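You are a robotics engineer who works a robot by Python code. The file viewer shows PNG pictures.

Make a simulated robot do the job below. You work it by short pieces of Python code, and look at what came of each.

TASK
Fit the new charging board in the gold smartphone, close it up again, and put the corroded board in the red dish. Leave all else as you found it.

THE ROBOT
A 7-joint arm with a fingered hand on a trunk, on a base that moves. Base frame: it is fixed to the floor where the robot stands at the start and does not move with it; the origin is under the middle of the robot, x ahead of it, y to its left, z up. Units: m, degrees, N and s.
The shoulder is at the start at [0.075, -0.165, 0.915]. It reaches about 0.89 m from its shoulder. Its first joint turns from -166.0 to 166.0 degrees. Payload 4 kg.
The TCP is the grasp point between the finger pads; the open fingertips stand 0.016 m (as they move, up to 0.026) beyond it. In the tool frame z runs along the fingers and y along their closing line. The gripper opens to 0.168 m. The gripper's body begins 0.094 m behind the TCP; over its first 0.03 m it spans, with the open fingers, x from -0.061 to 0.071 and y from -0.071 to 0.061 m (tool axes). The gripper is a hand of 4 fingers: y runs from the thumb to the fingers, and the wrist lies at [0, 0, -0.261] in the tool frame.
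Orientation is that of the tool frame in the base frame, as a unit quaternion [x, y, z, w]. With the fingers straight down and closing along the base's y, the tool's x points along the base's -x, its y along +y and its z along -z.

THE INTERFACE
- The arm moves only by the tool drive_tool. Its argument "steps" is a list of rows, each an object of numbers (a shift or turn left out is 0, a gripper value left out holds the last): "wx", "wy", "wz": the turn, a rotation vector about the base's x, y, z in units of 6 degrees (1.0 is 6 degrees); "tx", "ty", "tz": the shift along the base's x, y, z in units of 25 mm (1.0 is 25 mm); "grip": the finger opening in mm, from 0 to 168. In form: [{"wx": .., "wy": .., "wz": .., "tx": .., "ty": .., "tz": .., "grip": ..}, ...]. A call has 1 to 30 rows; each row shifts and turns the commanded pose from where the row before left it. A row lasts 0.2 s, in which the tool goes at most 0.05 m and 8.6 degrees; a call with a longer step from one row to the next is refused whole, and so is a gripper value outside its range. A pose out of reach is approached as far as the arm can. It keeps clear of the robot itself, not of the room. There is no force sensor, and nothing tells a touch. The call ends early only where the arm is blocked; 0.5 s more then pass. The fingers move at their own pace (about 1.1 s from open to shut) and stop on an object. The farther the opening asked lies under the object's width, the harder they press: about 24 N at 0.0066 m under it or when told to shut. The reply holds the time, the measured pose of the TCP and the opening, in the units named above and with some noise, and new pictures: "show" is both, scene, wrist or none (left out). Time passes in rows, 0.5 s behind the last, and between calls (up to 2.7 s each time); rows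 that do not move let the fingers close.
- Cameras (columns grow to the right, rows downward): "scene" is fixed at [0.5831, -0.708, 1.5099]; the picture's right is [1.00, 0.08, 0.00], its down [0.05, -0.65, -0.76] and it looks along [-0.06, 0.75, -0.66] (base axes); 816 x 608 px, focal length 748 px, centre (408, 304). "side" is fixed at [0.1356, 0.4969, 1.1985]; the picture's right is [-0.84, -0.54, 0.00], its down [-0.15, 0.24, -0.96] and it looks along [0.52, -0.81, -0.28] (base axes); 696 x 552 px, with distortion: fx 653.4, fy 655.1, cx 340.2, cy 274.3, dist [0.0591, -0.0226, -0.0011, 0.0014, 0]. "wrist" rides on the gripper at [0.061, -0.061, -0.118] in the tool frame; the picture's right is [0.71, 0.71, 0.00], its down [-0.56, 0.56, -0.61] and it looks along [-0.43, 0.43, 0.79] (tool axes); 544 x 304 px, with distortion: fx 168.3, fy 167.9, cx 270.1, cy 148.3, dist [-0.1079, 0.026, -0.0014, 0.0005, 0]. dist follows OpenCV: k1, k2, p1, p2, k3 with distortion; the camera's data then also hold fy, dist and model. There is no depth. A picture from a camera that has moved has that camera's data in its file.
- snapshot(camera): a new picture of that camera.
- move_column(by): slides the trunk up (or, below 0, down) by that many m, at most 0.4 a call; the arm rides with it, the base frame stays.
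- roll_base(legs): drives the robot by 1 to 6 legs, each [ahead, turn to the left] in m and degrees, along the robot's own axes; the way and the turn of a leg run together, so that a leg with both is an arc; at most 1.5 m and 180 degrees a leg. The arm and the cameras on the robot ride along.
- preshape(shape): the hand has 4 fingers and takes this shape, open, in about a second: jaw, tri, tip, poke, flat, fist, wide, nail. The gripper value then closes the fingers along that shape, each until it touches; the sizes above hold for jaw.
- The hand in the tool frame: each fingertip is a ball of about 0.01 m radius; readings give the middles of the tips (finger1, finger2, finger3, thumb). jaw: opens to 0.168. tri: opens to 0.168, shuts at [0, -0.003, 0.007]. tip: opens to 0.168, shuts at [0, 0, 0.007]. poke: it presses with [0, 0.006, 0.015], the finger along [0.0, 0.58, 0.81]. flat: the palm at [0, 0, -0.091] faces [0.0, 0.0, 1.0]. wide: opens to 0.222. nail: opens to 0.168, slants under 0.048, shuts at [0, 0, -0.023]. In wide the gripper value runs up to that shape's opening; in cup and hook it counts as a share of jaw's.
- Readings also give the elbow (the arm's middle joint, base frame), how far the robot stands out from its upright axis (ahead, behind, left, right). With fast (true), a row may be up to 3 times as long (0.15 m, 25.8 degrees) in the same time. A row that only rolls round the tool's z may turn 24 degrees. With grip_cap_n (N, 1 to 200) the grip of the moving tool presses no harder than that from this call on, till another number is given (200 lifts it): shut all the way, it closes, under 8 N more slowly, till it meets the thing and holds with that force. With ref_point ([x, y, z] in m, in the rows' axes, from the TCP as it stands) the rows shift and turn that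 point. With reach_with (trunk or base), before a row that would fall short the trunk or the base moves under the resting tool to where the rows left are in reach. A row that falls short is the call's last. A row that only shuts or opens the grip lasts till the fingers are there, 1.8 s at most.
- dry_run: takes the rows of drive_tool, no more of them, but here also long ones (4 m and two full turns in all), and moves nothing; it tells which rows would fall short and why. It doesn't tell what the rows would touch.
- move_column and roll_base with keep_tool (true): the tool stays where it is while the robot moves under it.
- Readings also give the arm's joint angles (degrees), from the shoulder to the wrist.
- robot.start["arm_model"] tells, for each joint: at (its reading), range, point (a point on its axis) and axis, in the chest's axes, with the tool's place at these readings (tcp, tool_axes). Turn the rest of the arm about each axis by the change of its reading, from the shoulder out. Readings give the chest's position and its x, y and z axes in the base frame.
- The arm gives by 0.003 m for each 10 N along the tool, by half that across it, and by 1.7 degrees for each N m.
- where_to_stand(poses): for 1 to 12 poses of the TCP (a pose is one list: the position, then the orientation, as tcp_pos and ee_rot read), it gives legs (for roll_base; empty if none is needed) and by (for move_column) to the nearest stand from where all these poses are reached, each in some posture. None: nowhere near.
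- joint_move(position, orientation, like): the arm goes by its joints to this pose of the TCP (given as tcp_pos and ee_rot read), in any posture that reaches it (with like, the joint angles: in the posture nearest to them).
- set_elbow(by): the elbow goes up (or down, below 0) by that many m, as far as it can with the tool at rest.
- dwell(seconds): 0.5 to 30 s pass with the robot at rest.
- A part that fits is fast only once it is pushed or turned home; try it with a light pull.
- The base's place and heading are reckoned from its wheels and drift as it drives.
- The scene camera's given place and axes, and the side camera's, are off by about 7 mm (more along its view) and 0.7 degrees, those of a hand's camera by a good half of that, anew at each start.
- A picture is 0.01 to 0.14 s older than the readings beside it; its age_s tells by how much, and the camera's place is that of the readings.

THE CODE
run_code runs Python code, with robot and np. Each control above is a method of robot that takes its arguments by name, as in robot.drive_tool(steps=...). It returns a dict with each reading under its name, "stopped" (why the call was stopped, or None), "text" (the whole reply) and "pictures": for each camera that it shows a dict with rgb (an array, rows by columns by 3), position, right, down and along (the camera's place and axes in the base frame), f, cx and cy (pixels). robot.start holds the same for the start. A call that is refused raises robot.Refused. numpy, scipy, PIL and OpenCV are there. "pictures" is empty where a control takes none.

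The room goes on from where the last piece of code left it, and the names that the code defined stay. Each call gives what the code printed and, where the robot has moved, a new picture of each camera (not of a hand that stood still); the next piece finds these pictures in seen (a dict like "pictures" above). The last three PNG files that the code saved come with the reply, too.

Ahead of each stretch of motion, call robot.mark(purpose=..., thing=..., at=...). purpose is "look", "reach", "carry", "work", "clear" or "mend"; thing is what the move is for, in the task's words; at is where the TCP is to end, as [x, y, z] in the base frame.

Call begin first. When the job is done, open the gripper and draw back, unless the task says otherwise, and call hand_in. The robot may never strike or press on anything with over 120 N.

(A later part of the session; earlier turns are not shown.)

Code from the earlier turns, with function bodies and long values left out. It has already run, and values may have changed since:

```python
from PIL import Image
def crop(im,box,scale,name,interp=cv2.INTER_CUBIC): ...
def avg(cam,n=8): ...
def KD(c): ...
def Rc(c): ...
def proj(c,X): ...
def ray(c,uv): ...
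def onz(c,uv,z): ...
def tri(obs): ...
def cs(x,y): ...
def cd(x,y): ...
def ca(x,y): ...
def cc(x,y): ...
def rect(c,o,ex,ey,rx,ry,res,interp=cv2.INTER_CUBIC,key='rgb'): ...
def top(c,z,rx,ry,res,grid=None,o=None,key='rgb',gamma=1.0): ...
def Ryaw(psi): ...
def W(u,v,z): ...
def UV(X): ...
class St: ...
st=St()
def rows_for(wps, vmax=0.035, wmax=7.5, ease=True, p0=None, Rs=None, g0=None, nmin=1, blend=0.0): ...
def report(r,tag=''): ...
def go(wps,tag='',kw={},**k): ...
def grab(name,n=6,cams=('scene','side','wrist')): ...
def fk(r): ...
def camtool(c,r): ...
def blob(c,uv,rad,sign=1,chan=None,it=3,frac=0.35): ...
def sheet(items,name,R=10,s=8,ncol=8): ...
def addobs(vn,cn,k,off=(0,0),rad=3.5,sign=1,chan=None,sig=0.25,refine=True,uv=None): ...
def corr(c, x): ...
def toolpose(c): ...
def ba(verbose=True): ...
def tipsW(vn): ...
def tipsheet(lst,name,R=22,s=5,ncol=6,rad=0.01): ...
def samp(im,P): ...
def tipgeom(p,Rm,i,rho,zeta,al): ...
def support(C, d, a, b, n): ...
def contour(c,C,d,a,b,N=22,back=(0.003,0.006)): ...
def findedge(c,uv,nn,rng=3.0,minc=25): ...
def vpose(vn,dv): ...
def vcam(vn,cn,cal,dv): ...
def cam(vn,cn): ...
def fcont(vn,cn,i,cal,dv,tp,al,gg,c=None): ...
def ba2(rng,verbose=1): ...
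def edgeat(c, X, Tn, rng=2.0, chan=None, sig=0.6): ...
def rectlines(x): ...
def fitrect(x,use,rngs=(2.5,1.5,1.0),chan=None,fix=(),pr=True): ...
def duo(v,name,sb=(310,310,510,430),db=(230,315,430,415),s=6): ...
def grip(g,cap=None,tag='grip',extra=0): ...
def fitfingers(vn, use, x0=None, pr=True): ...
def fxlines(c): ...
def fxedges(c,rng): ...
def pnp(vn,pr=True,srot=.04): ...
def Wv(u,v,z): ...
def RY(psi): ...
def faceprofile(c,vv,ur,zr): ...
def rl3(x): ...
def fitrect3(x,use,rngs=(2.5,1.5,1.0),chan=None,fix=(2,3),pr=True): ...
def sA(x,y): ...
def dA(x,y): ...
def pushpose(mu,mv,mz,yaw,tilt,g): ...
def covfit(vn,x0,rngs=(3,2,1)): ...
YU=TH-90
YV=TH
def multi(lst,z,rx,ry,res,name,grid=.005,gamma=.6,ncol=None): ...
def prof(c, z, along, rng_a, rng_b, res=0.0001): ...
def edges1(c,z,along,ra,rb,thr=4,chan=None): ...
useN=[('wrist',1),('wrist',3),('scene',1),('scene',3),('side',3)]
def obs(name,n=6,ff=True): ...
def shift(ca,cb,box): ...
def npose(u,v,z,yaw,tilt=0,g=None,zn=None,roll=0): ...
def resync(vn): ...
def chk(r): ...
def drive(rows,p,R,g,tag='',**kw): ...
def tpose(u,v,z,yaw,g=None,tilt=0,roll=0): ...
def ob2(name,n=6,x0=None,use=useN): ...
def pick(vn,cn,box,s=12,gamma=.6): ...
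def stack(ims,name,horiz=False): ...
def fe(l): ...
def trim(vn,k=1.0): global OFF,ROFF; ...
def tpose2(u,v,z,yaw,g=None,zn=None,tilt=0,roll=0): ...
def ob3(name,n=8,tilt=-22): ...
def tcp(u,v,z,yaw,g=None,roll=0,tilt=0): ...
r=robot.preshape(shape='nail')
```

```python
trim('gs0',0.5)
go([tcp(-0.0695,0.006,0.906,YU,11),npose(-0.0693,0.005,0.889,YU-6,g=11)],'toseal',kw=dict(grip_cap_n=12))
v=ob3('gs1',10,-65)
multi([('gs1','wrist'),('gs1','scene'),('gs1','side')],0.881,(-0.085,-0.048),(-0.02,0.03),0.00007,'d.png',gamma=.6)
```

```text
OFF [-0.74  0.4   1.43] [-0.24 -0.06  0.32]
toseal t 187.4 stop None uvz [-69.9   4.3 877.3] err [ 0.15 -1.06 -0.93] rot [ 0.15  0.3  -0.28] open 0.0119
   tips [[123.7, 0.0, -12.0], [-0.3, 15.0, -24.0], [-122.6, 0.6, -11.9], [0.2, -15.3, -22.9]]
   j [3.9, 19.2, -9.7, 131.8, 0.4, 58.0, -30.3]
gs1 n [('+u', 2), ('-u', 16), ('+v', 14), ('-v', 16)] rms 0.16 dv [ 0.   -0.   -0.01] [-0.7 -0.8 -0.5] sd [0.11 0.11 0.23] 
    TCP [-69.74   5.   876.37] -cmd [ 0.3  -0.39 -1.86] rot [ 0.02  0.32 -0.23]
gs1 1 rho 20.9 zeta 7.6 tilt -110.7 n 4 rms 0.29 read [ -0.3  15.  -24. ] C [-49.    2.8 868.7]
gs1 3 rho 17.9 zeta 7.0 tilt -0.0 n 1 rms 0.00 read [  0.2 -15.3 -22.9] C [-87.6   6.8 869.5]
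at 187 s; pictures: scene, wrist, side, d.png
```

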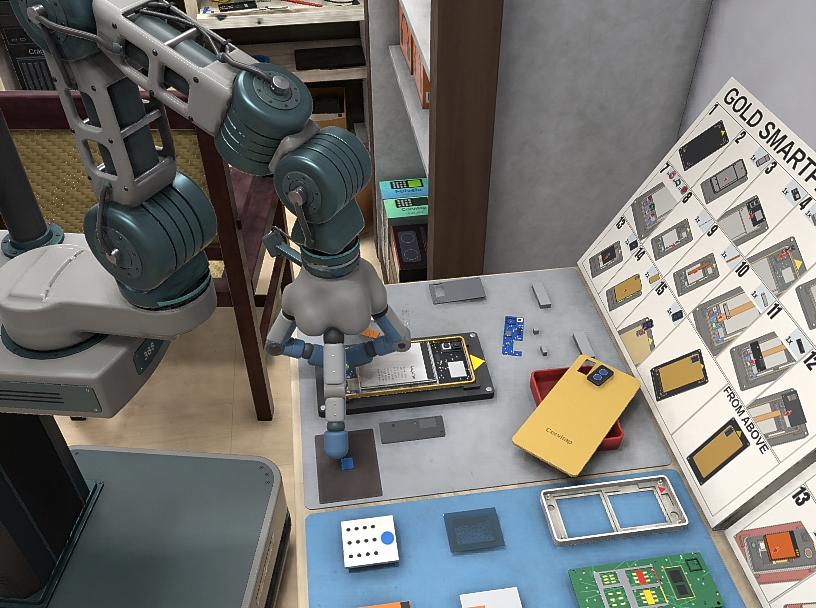

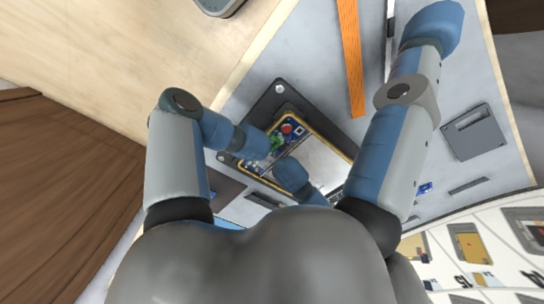

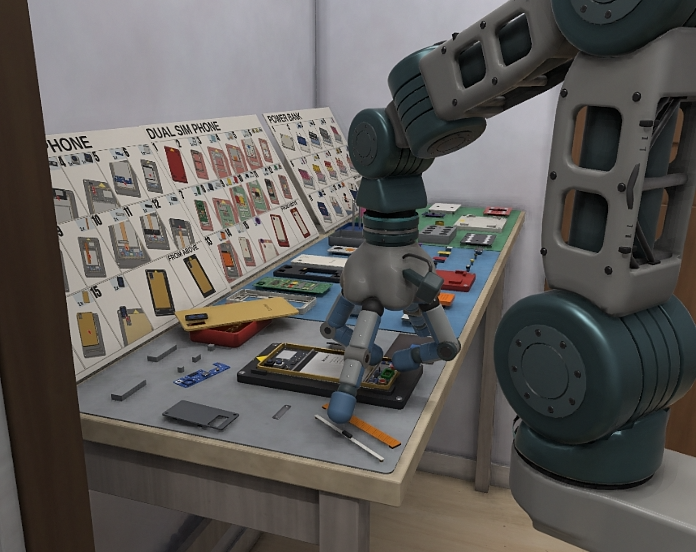

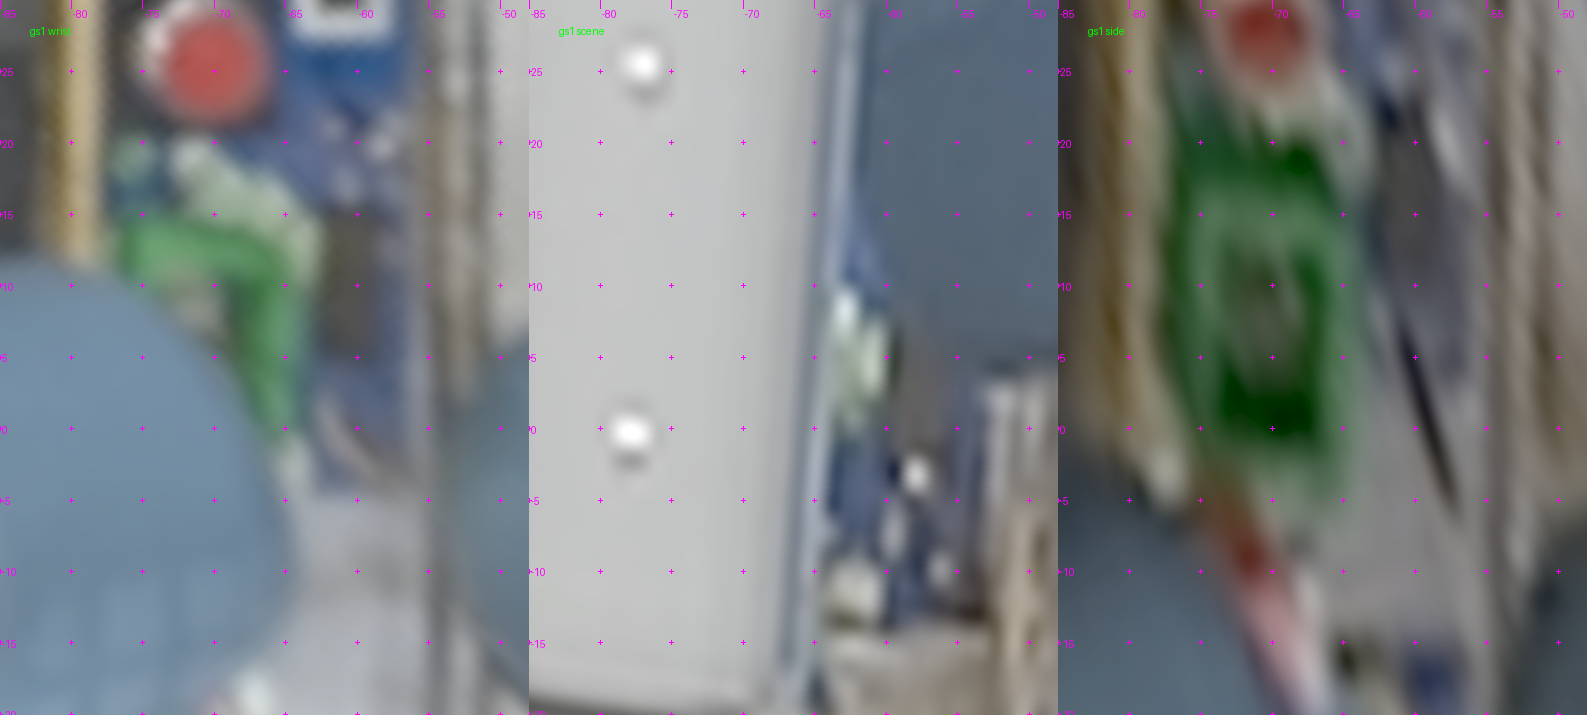

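```python
trim('gs1',0.7)
def obn(name,n=8):
    v=grab(name,n); pnp(name); t=np.array(v['r']['fingertips'])
    fitfingers(name,useN,x0=[(t[1,1]-t[3,1])/2+0.0025,(t[1,2]+t[3,2])/2+0.0022,np.radians(-66)]); return v
robot.mark(purpose='reach',thing='green USB seal',at=list(npose(-0.0701,0.0053,0.8802,YU-5)[0]))
go([npose(-0.0701,0.0053,0.8802,YU-5)],'down',nmin=5)
v=obn('gs2')
```

```text
OFF [-0.43  0.39  1.73] [-0.02 -0.32  0.23]
down t 188.7 stop None uvz [-68.9   5.4 869.4] err [ 1.6  -0.25 -0.33] rot [0.02 0.32 0.11] open 0.0106
   tips [[124.4, 0.0, -13.2], [-0.3, 15.0, -24.0], [-124.5, -0.3, -13.3], [0.2, -15.3, -22.9]]
   j [4.1, 19.0, -9.1, 133.0, 0.1, 55.9, -31.3]
gs2 n [('+u', 2), ('-u', 13), ('+v', 14), ('-v', 11)] rms 0.18 dv [ 0. -0. -0.] [-0.3 -0.6 -0. ] sd [0.12 0.11 0.23] 
    TCP [-69.52   5.44 868.33] -cmd [ 1.01 -0.25 -1.4 ] rot [-0.12  0.27  0.1 ]
gs2 1 rho 17.5 zeta -20.8 tilt -71.7 n 33 rms 0.32 read [ -0.3  15.  -24. ] C [-52.1   4.1 889.2]
gs2 3 rho 16.4 zeta -20.3 tilt -65.3 n 37 rms 0.41 read [  0.2 -15.3 -22.9] C [-85.8   6.8 888.6]
at 189 s; pictures: scene, wrist, side
```

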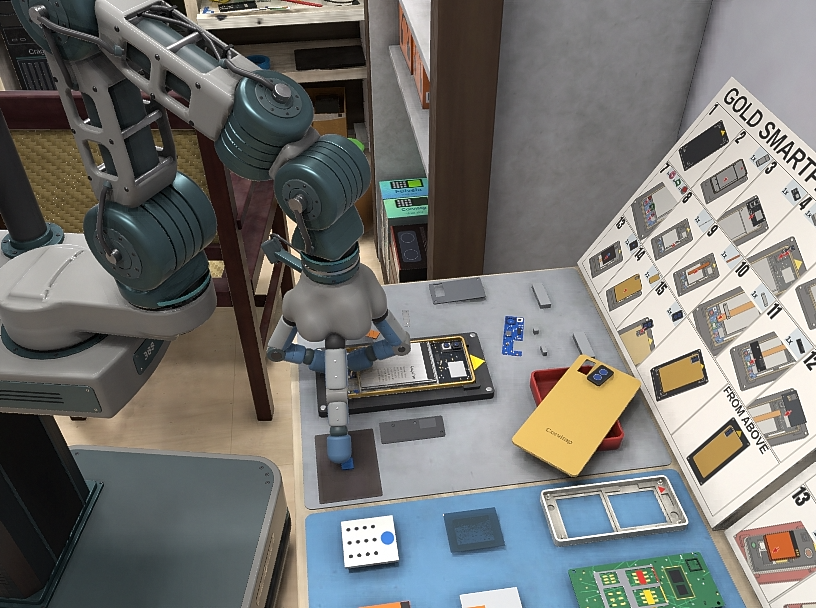

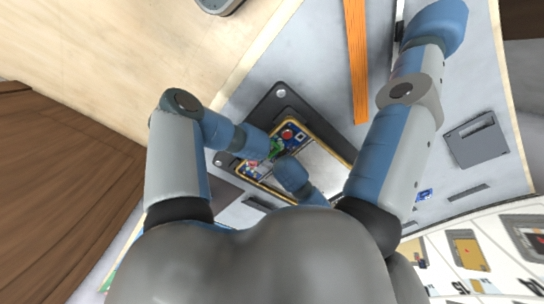

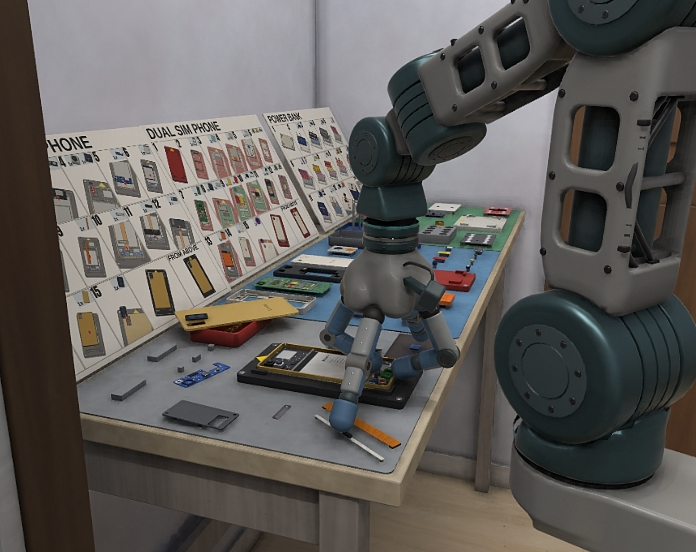

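```python
rows,p,R,g=rows_for([(st.p+np.array([0,0,0.005]),None,None),(st.p+np.array([0,0,0.019]),None,None)],vmax=0.006)
r=drive([dict(grip=2.2),dict(tx=0.)]+rows,p,R,2.2,'pinch',grip_cap_n=5)
v=obn('gs3')
stack([pick('gs3','wrist',(245,115,315,185),13,gamma=.7),pick('gs3','side',(355,330,415,392),15,gamma=.55)],'e.png',horiz=True)
```

```text
pinch t 191.3 stop None uvz [-70.    4.9 886.8] err [ 0.55 -0.83 -1.93] rot [0.02 0.32 0.03] open 0.0001
   tips [[103.0, 0.2, 2.6], [-0.2, 7.5, -23.2], [-102.7, -0.3, 2.4], [0.4, -7.2, -23.1]]
   j [4.2, 19.0, -11.1, 130.8, 0.1, 60.1, -31.3]
gs3 n [('+u', 2), ('-u', 17), ('+v', 14), ('-v', 15)] rms 0.17 dv [ 0.  0. -0.] [-0.  -0.5 -1.7] sd [0.11 0.12 0.26] 
    TCP [-70.24   5.45 887.06] -cmd [ 0.29 -0.24 -1.67] rot [-0.18  0.19  0.03]
gs3 1 rho 10.6 zeta -20.2 tilt -65.6 n 14 rms 0.23 read [ -0.2   7.5 -23.2] C [-59.7   4.7 907.3]
gs3 3 rho 7.7 zeta -20.9 tilt -86.0 n 24 rms 0.33 read [  0.4  -7.2 -23.1] C [-77.9   6.2 907.9]
at 191 s; pictures: scene, wrist, side, e.png
```

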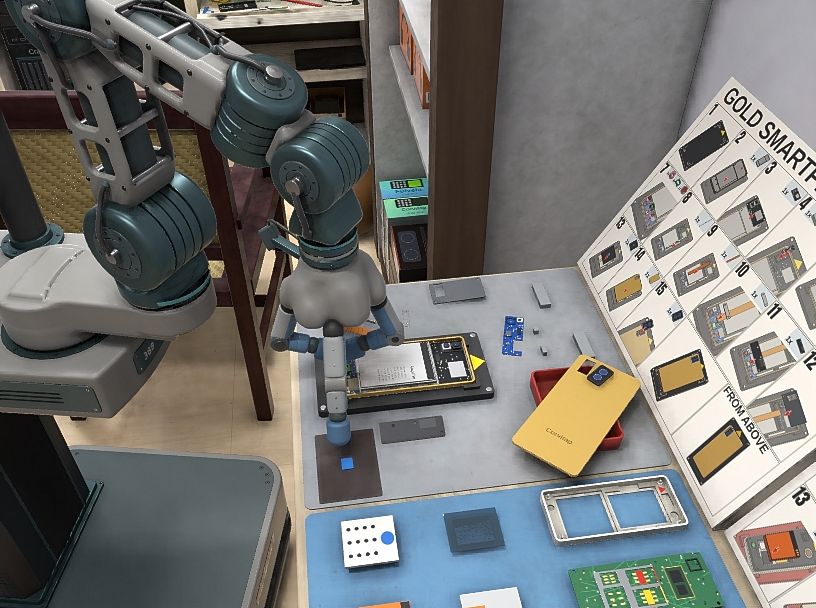

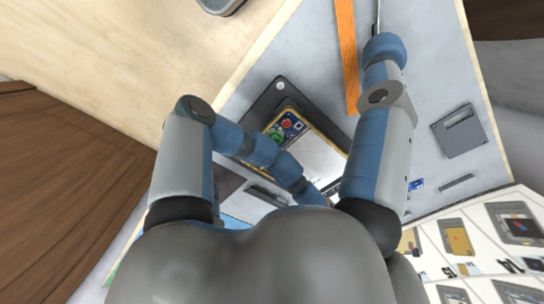

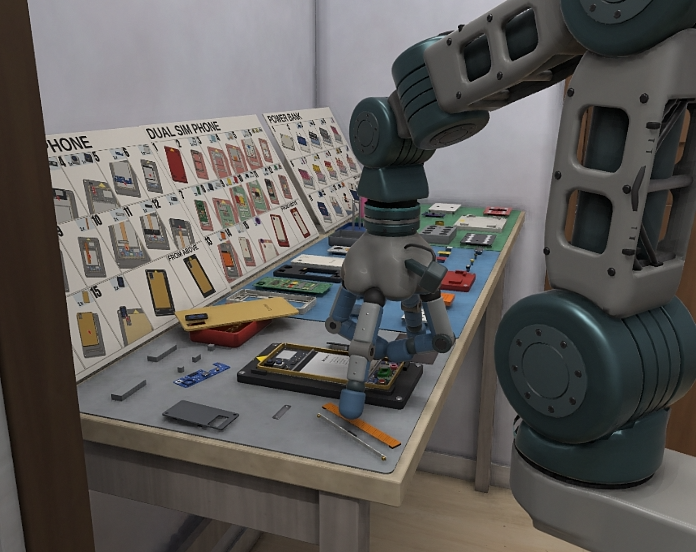

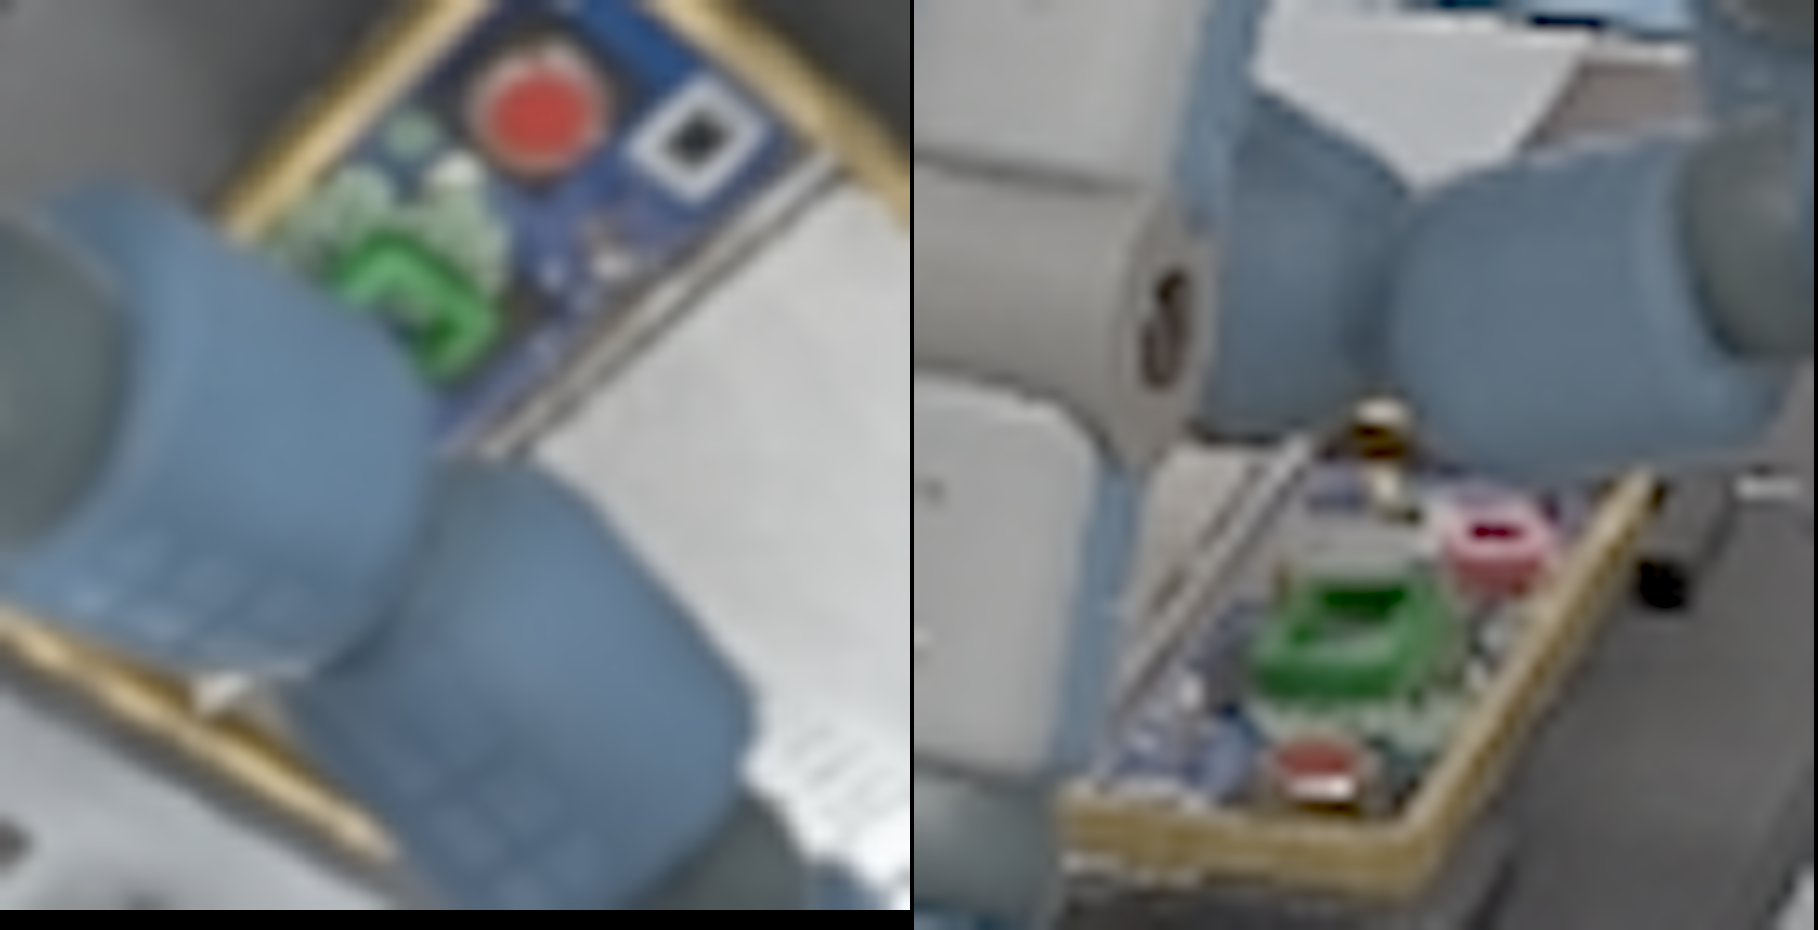

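```python
r=robot.dwell(seconds=1.0); report(r,'dw')
v=grab('gs4',12); pnp('gs4')
stack([pick('gs4','side',(300,385,410,475),12,gamma=.7),pick('gs0','side',(300,385,410,475),6,gamma=.7)],'e.png',horiz=True)
multi([('gs4','wrist'),('gs4','scene'),('gs4','side')],0.880,(-0.085,-0.048),(-0.02,0.03),0.00007,'d.png',gamma=.6)
```

```text
dw t 192.3 stop None uvz [-69.9   4.8 886.7] err [ 0.65 -0.85 -2.03] rot [0.02 0.32 0.03] open 0.0001
   tips [[102.1, -0.7, 2.8], [-0.2, 7.5, -23.2], [-102.7, -0.3, 2.4], [0.4, -7.2, -23.1]]
gs4 n [('+u', 2), ('-u', 17), ('+v', 14), ('-v', 15)] rms 0.15 dv [ 0.  0. -0.] [-0.  -0.6 -1.7] sd [0.11 0.12 0.26] 
    TCP [-70.16   5.36 887.01] -cmd [ 0.37 -0.34 -1.72] rot [-0.18  0.18  0.03]
at 192 s; pictures: scene, wrist, side, e.png, d.png
```

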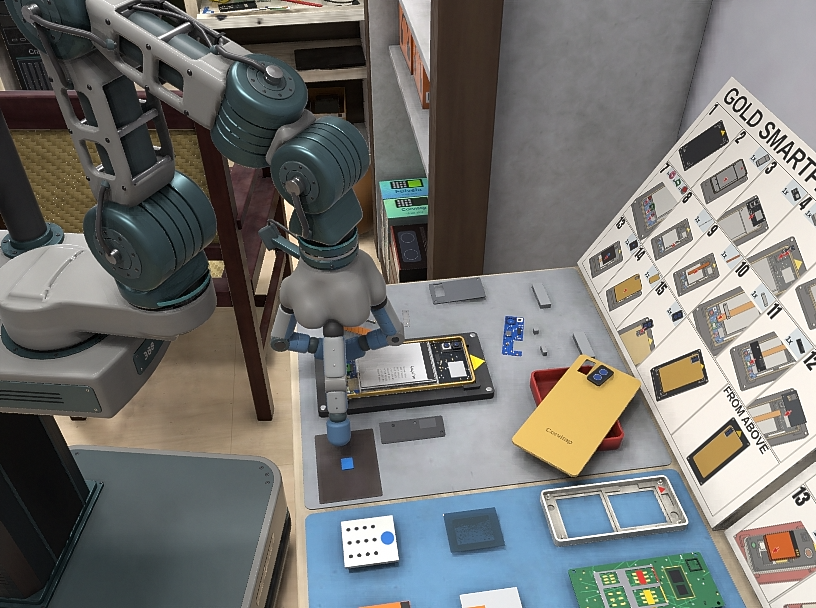

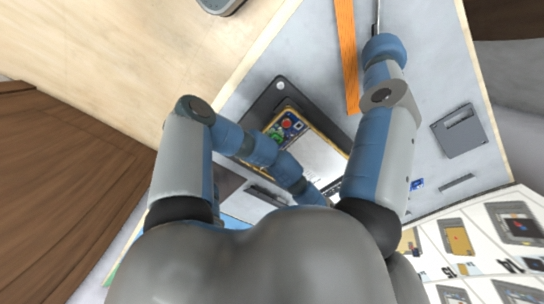

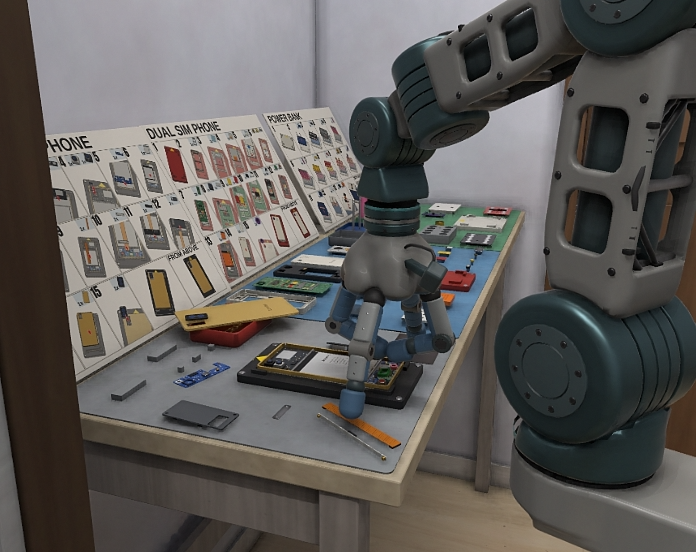

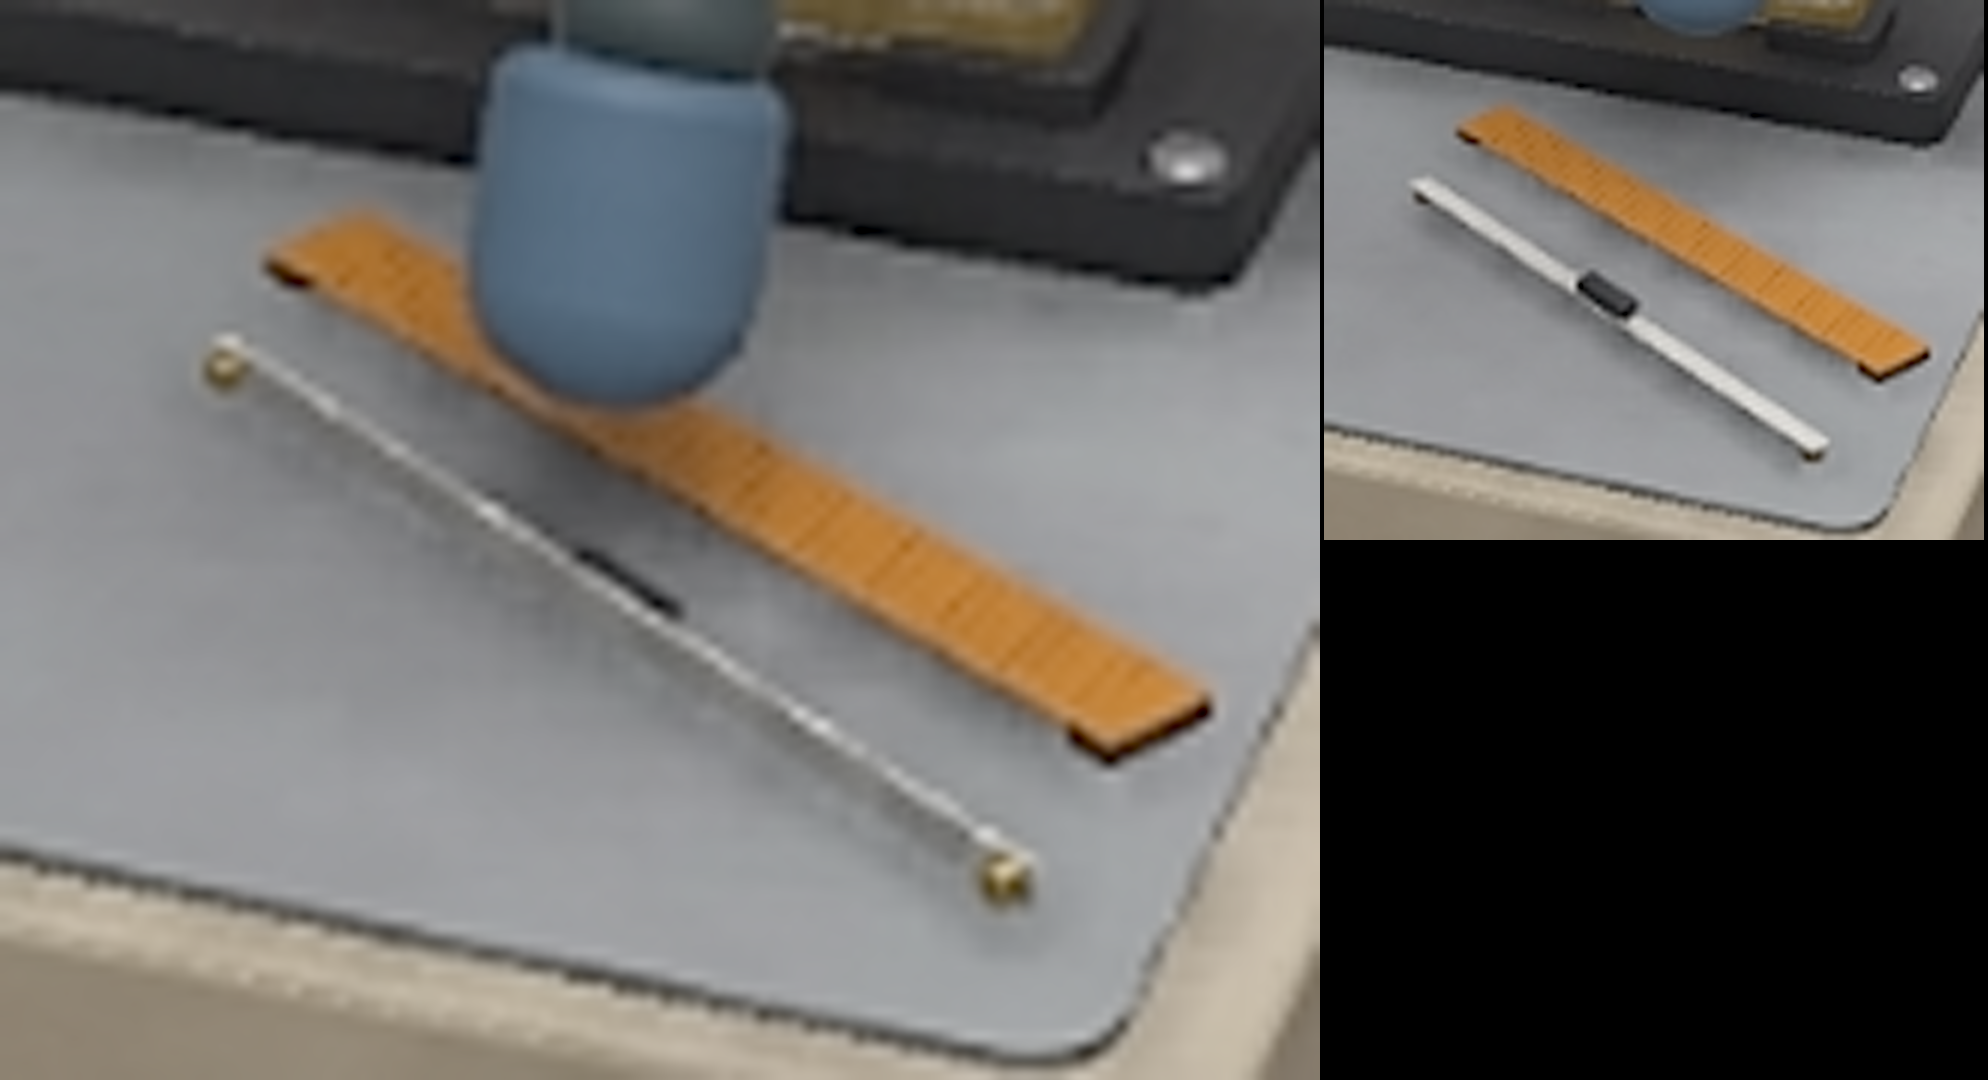

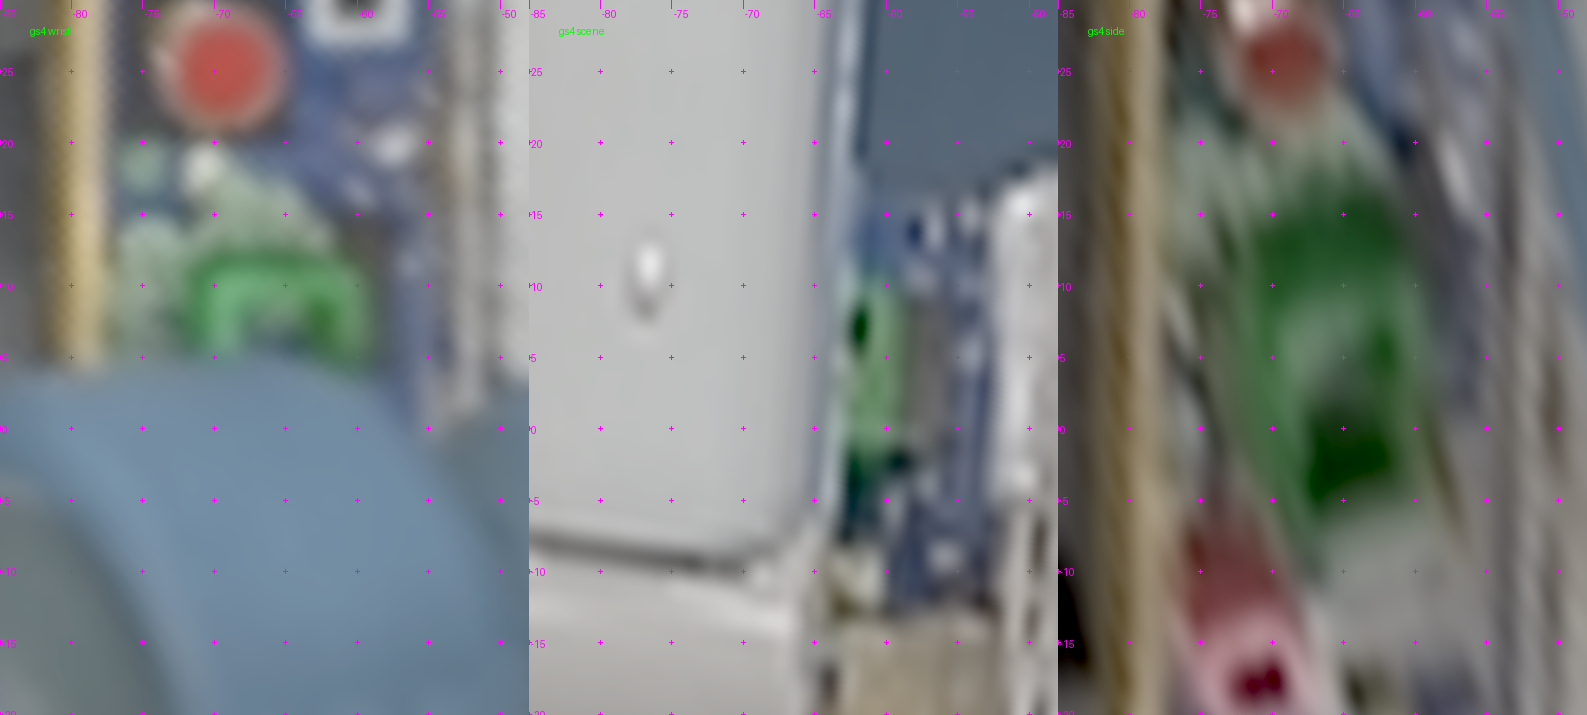

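```python
robot.mark(purpose='mend',thing='green USB seal',at=list(npose(-0.0655,0.004,0.880,YU-8)[0]))
go([npose(-0.0625,0.0035,0.899,YU-10,g=16)],'open',nmin=3,kw=dict(grip_cap_n=12))
v=obn('gs5',14)
multi([('gs5','wrist'),('gs5','scene'),('gs5','side')],0.880,(-0.085,-0.048),(-0.02,0.03),0.00007,'d.png',gamma=.6)
stack([pick('gs5','wrist',(245,105,315,175),13,gamma=.7),pick('gs5','side',(360,345,410,392),19,gamma=.55)],'e.png',horiz=True)
```

```text
open t 193.4 stop None uvz [-63.3   4.  887.3] err [-0.38  0.08 -1.23] rot [-0.06  0.24  0.08] open 0.0151
   tips [[124.0, -0.1, -13.1], [0.2, 17.2, -22.2], [-122.9, -0.7, -13.0], [0.7, -17.3, -22.7]]
   j [3.3, 19.8, -9.2, 129.0, 0.2, 60.0, -26.3]
gs5 n [('-u', 17), ('+v', 17), ('-v', 11)] rms 0.09 dv [ 0.  0. -0.] [-0.7 -0.8 -0.5] sd [0.1  0.11 0.28] 
    TCP [-62.55   3.61 886.94] -cmd [ 0.38 -0.29 -1.58] rot [-0.09  0.32  0.09]
gs5 1 rho 19.4 zeta -20.6 tilt -67.0 n 44 rms 0.27 read [  0.2  17.2 -22.2] C [-43.4   0.4 907.6]
gs5 3 rho 19.6 zeta -20.4 tilt -58.2 n 35 rms 0.33 read [  0.7 -17.3 -22.7] C [-81.9   6.9 907.3]
at 193 s; pictures: scene, wrist, side, d.png, e.png
```

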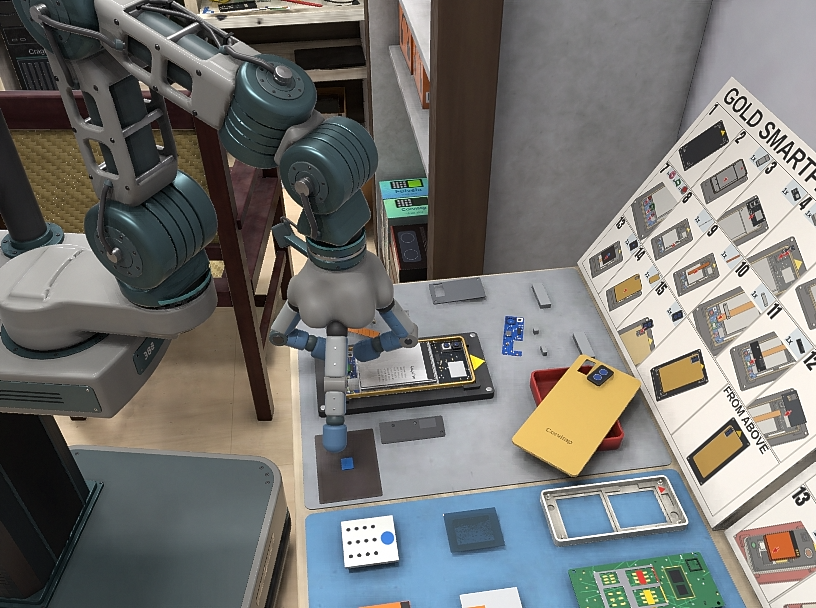

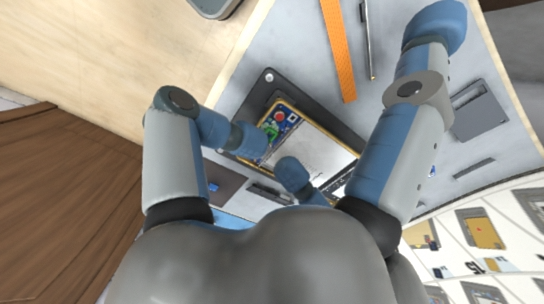

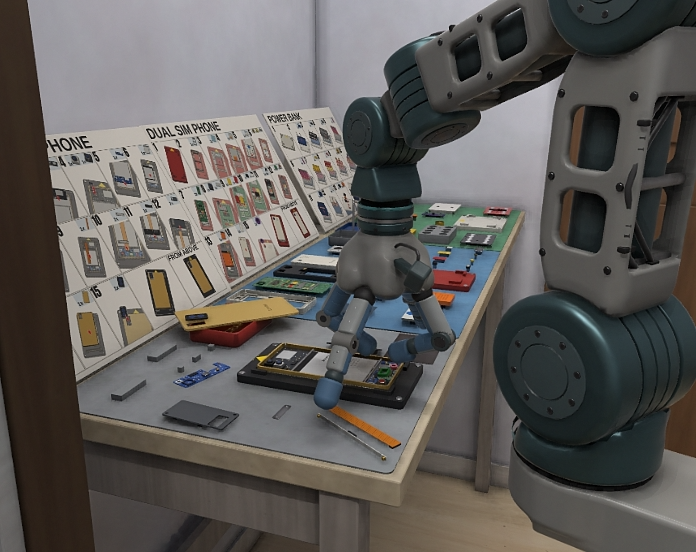

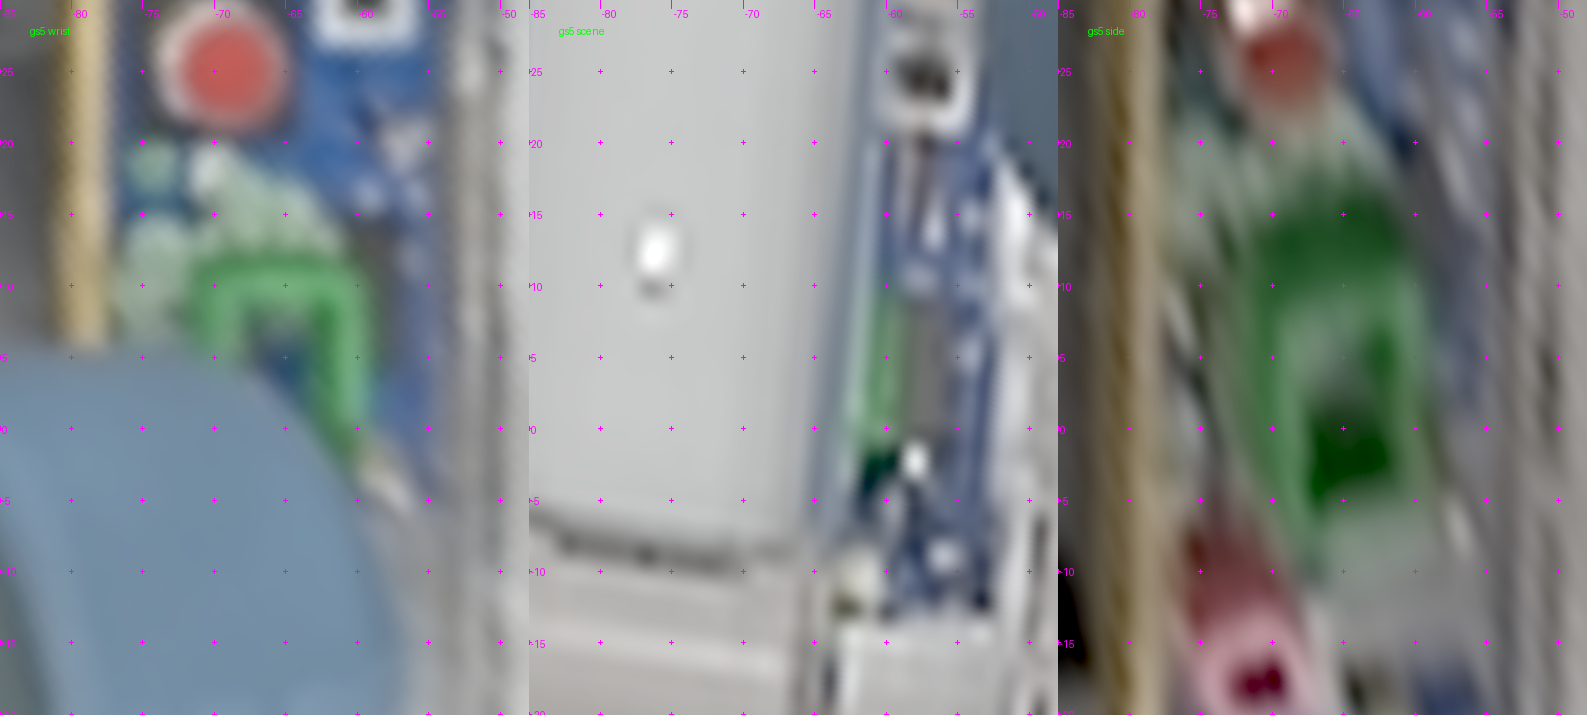

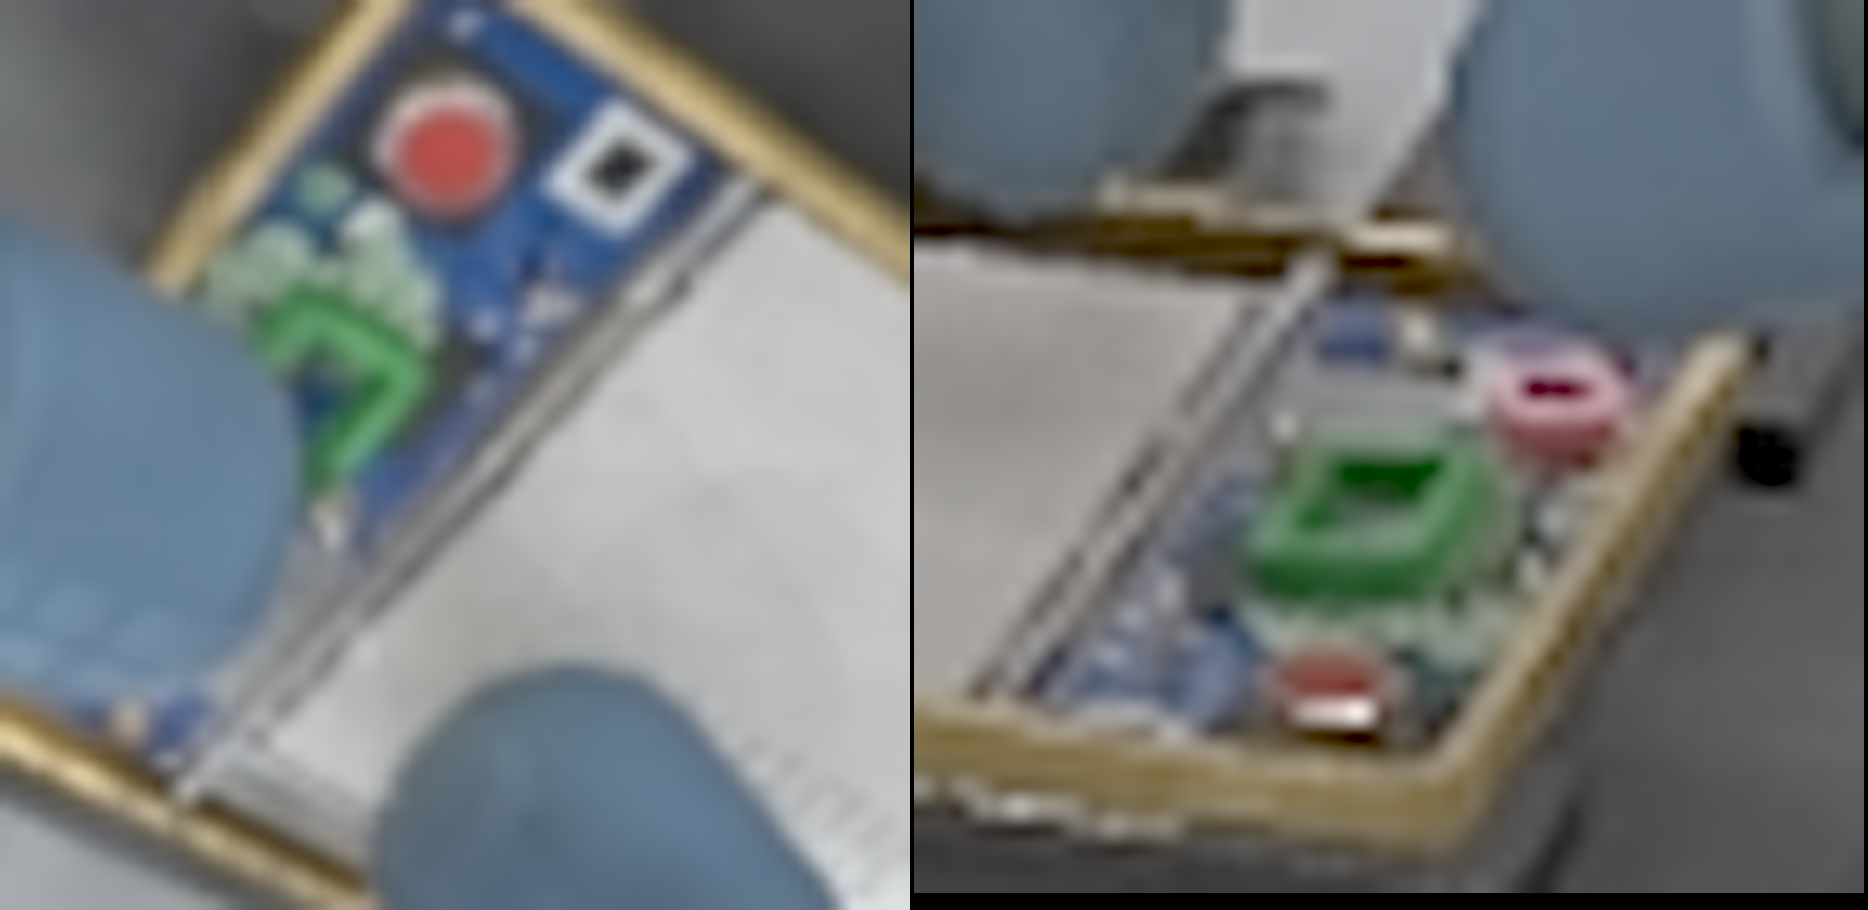

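```python
trim('gs5',0.6)
go([npose(-0.0654,0.0046,0.887,YU-2,g=8.8),npose(-0.0654,0.0046,0.8788,YU-2,g=8.8)],'down',vmax=0.004)
v=obn('gs6',10)
stack([pick('gs6','wrist',(245,115,315,185),13,gamma=.7),pick('gs6','side',(360,345,410,392),19,gamma=.55)],'e.png',horiz=True)
```

```text
OFF [-0.4   0.33  1.64] [ 0.09 -0.32 -0.09]
down t 195.3 stop None uvz [-64.9   4.8 867.4] err [ 0.94 -0.1  -0.84] rot [-0.16  0.23 -0.06] open 0.0084
   tips [[124.0, 0.4, -11.5], [0.2, 13.8, -23.6], [-124.1, 0.2, -12.4], [-0.3, -12.0, -24.3]]
   j [4.5, 18.0, -8.1, 132.3, 0.1, 55.7, -33.1]
gs6 n [('+u', 2), ('-u', 14), ('+v', 13), ('-v', 13)] rms 0.14 dv [-0. -0. -0.] [-1.4 -0.9  0. ] sd [0.11 0.1  0.22] 
    TCP [-65.09   4.37 867.36] -cmd [ 0.71 -0.56 -0.89] rot [-0.13  0.24 -0.12]
gs6 1 rho 16.1 zeta -20.3 tilt -66.3 n 25 rms 0.34 read [  0.2  13.8 -23.6] C [-49.    3.8 887.6]
gs6 3 rho 15.9 zeta -21.3 tilt -49.7 n 33 rms 0.39 read [ -0.3 -12.  -24.3] C [-81.    5.  888.7]
at 195 s; pictures: scene, wrist, side, e.png
```

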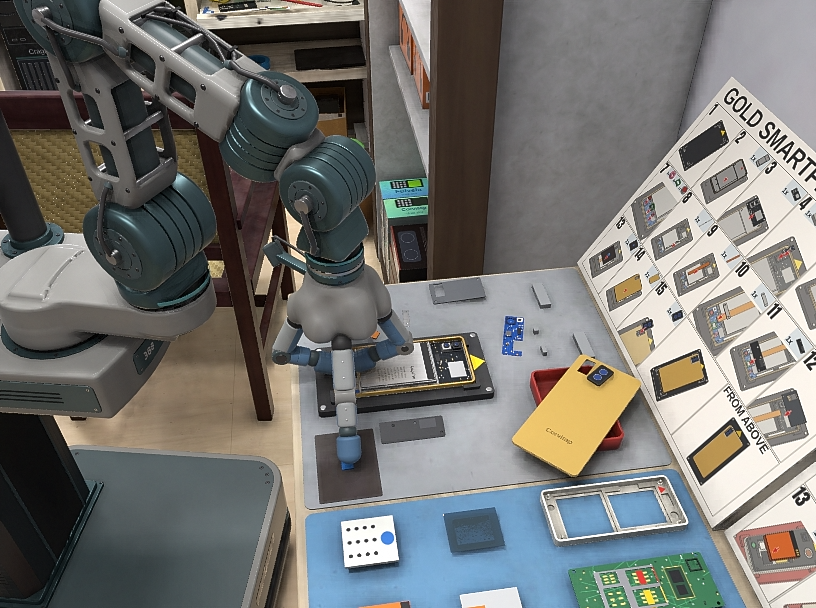

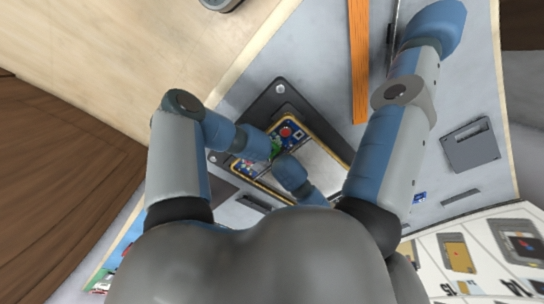

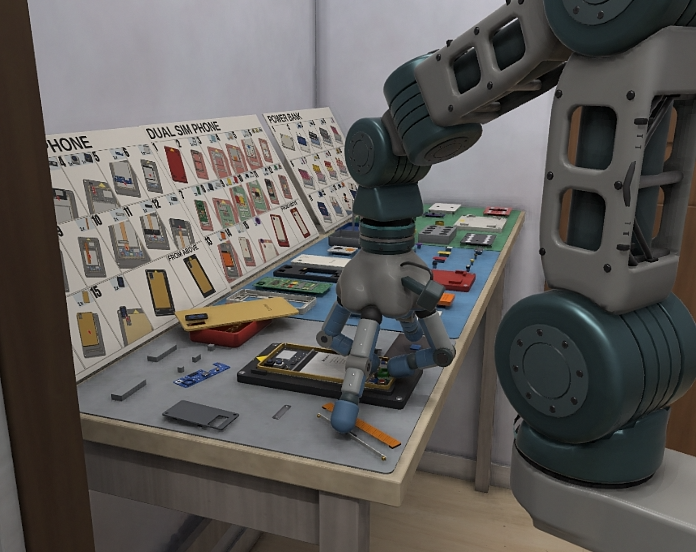

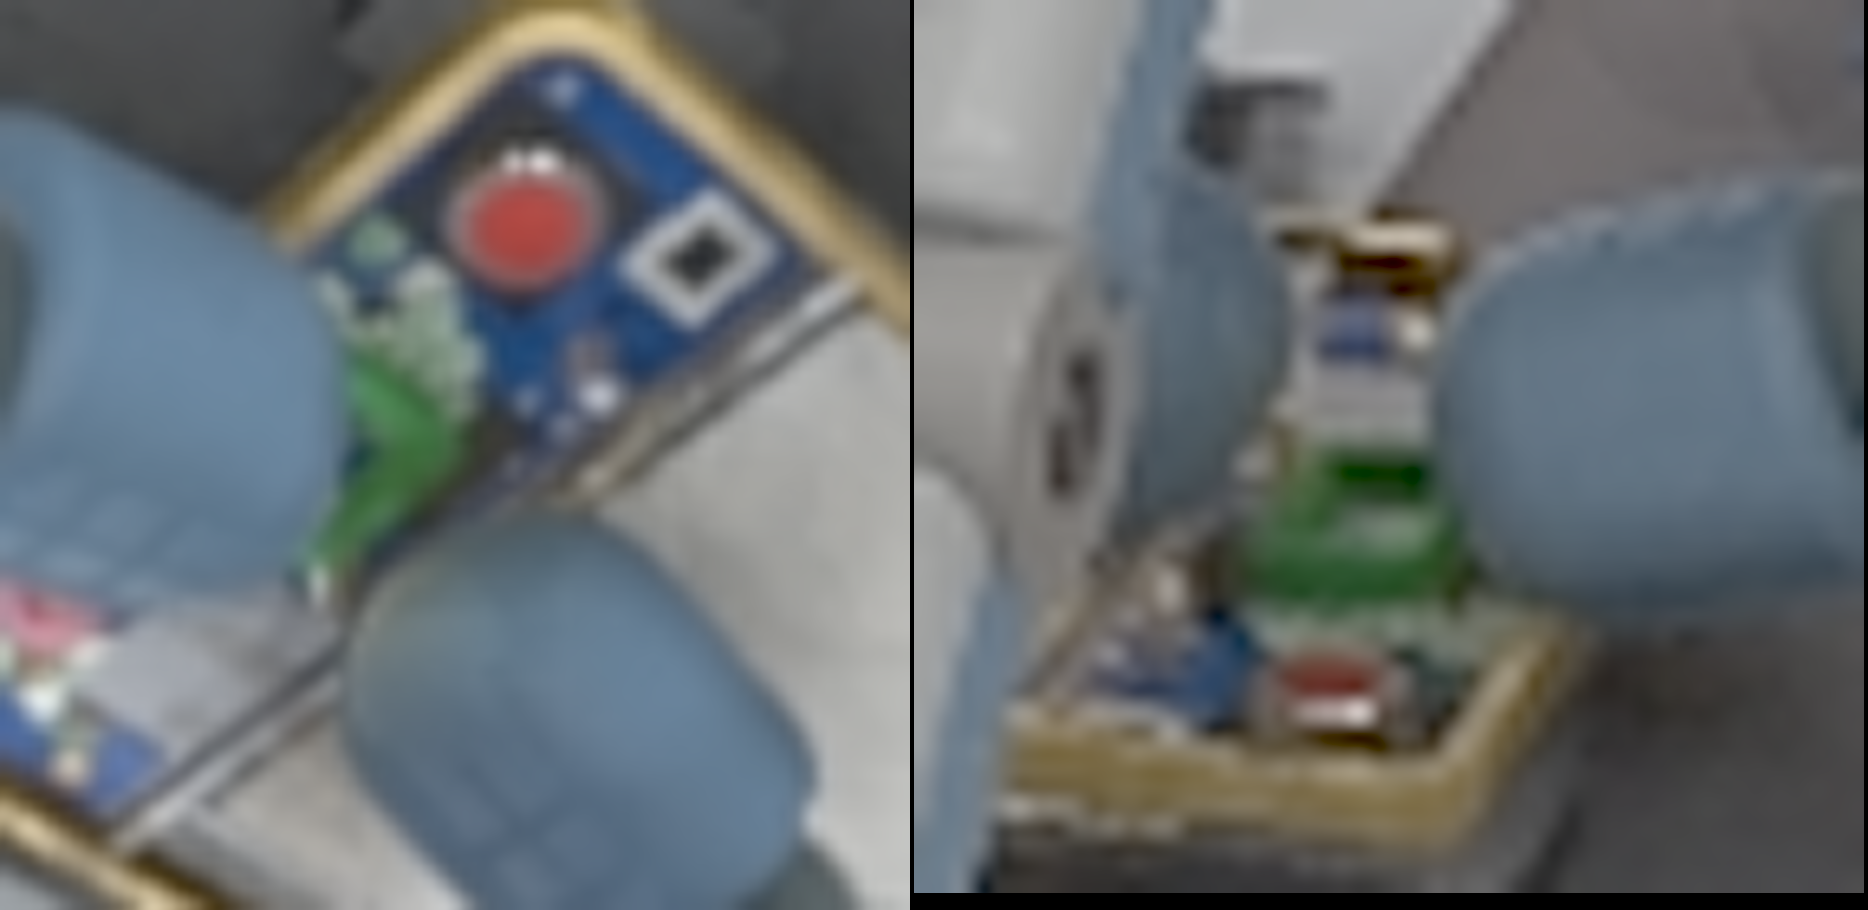

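```python
go([(st.p+np.array([0,0,-0.0011]),None,None)],'down',nmin=3)
v=obn('gs7',10)
```

```text
down t 196.3 stop None uvz [-65.6   4.4 865.8] err [ 0.22 -0.55 -1.34] rot [-0.16  0.23 -0.13] open 0.0085
   tips [[124.0, 0.4, -11.5], [0.2, 13.8, -23.6], [-123.7, 0.3, -12.0], [-0.3, -12.0, -24.3]]
   j [4.5, 18.0, -7.8, 132.5, 0.1, 55.2, -33.1]
gs7 n [('+u', 2), ('-u', 14), ('+v', 13), ('-v', 12)] rms 0.15 dv [0. 0. 0.] [-1.7 -1.4 -2.3] sd [0.11 0.1  0.22] 
    TCP [-65.09   4.52 865.39] -cmd [ 0.71 -0.41 -1.75] rot [-0.22  0.19 -0.17]
gs7 1 rho 16.3 zeta -20.5 tilt -71.4 n 21 rms 0.33 read [  0.2  13.8 -23.6] C [-48.8   3.9 886. ]
gs7 3 rho 15.5 zeta -21.2 tilt -59.8 n 36 rms 0.42 read [ -0.3 -12.  -24.3] C [-80.6   5.2 886.6]
at 196 s; pictures: scene, wrist, side
```

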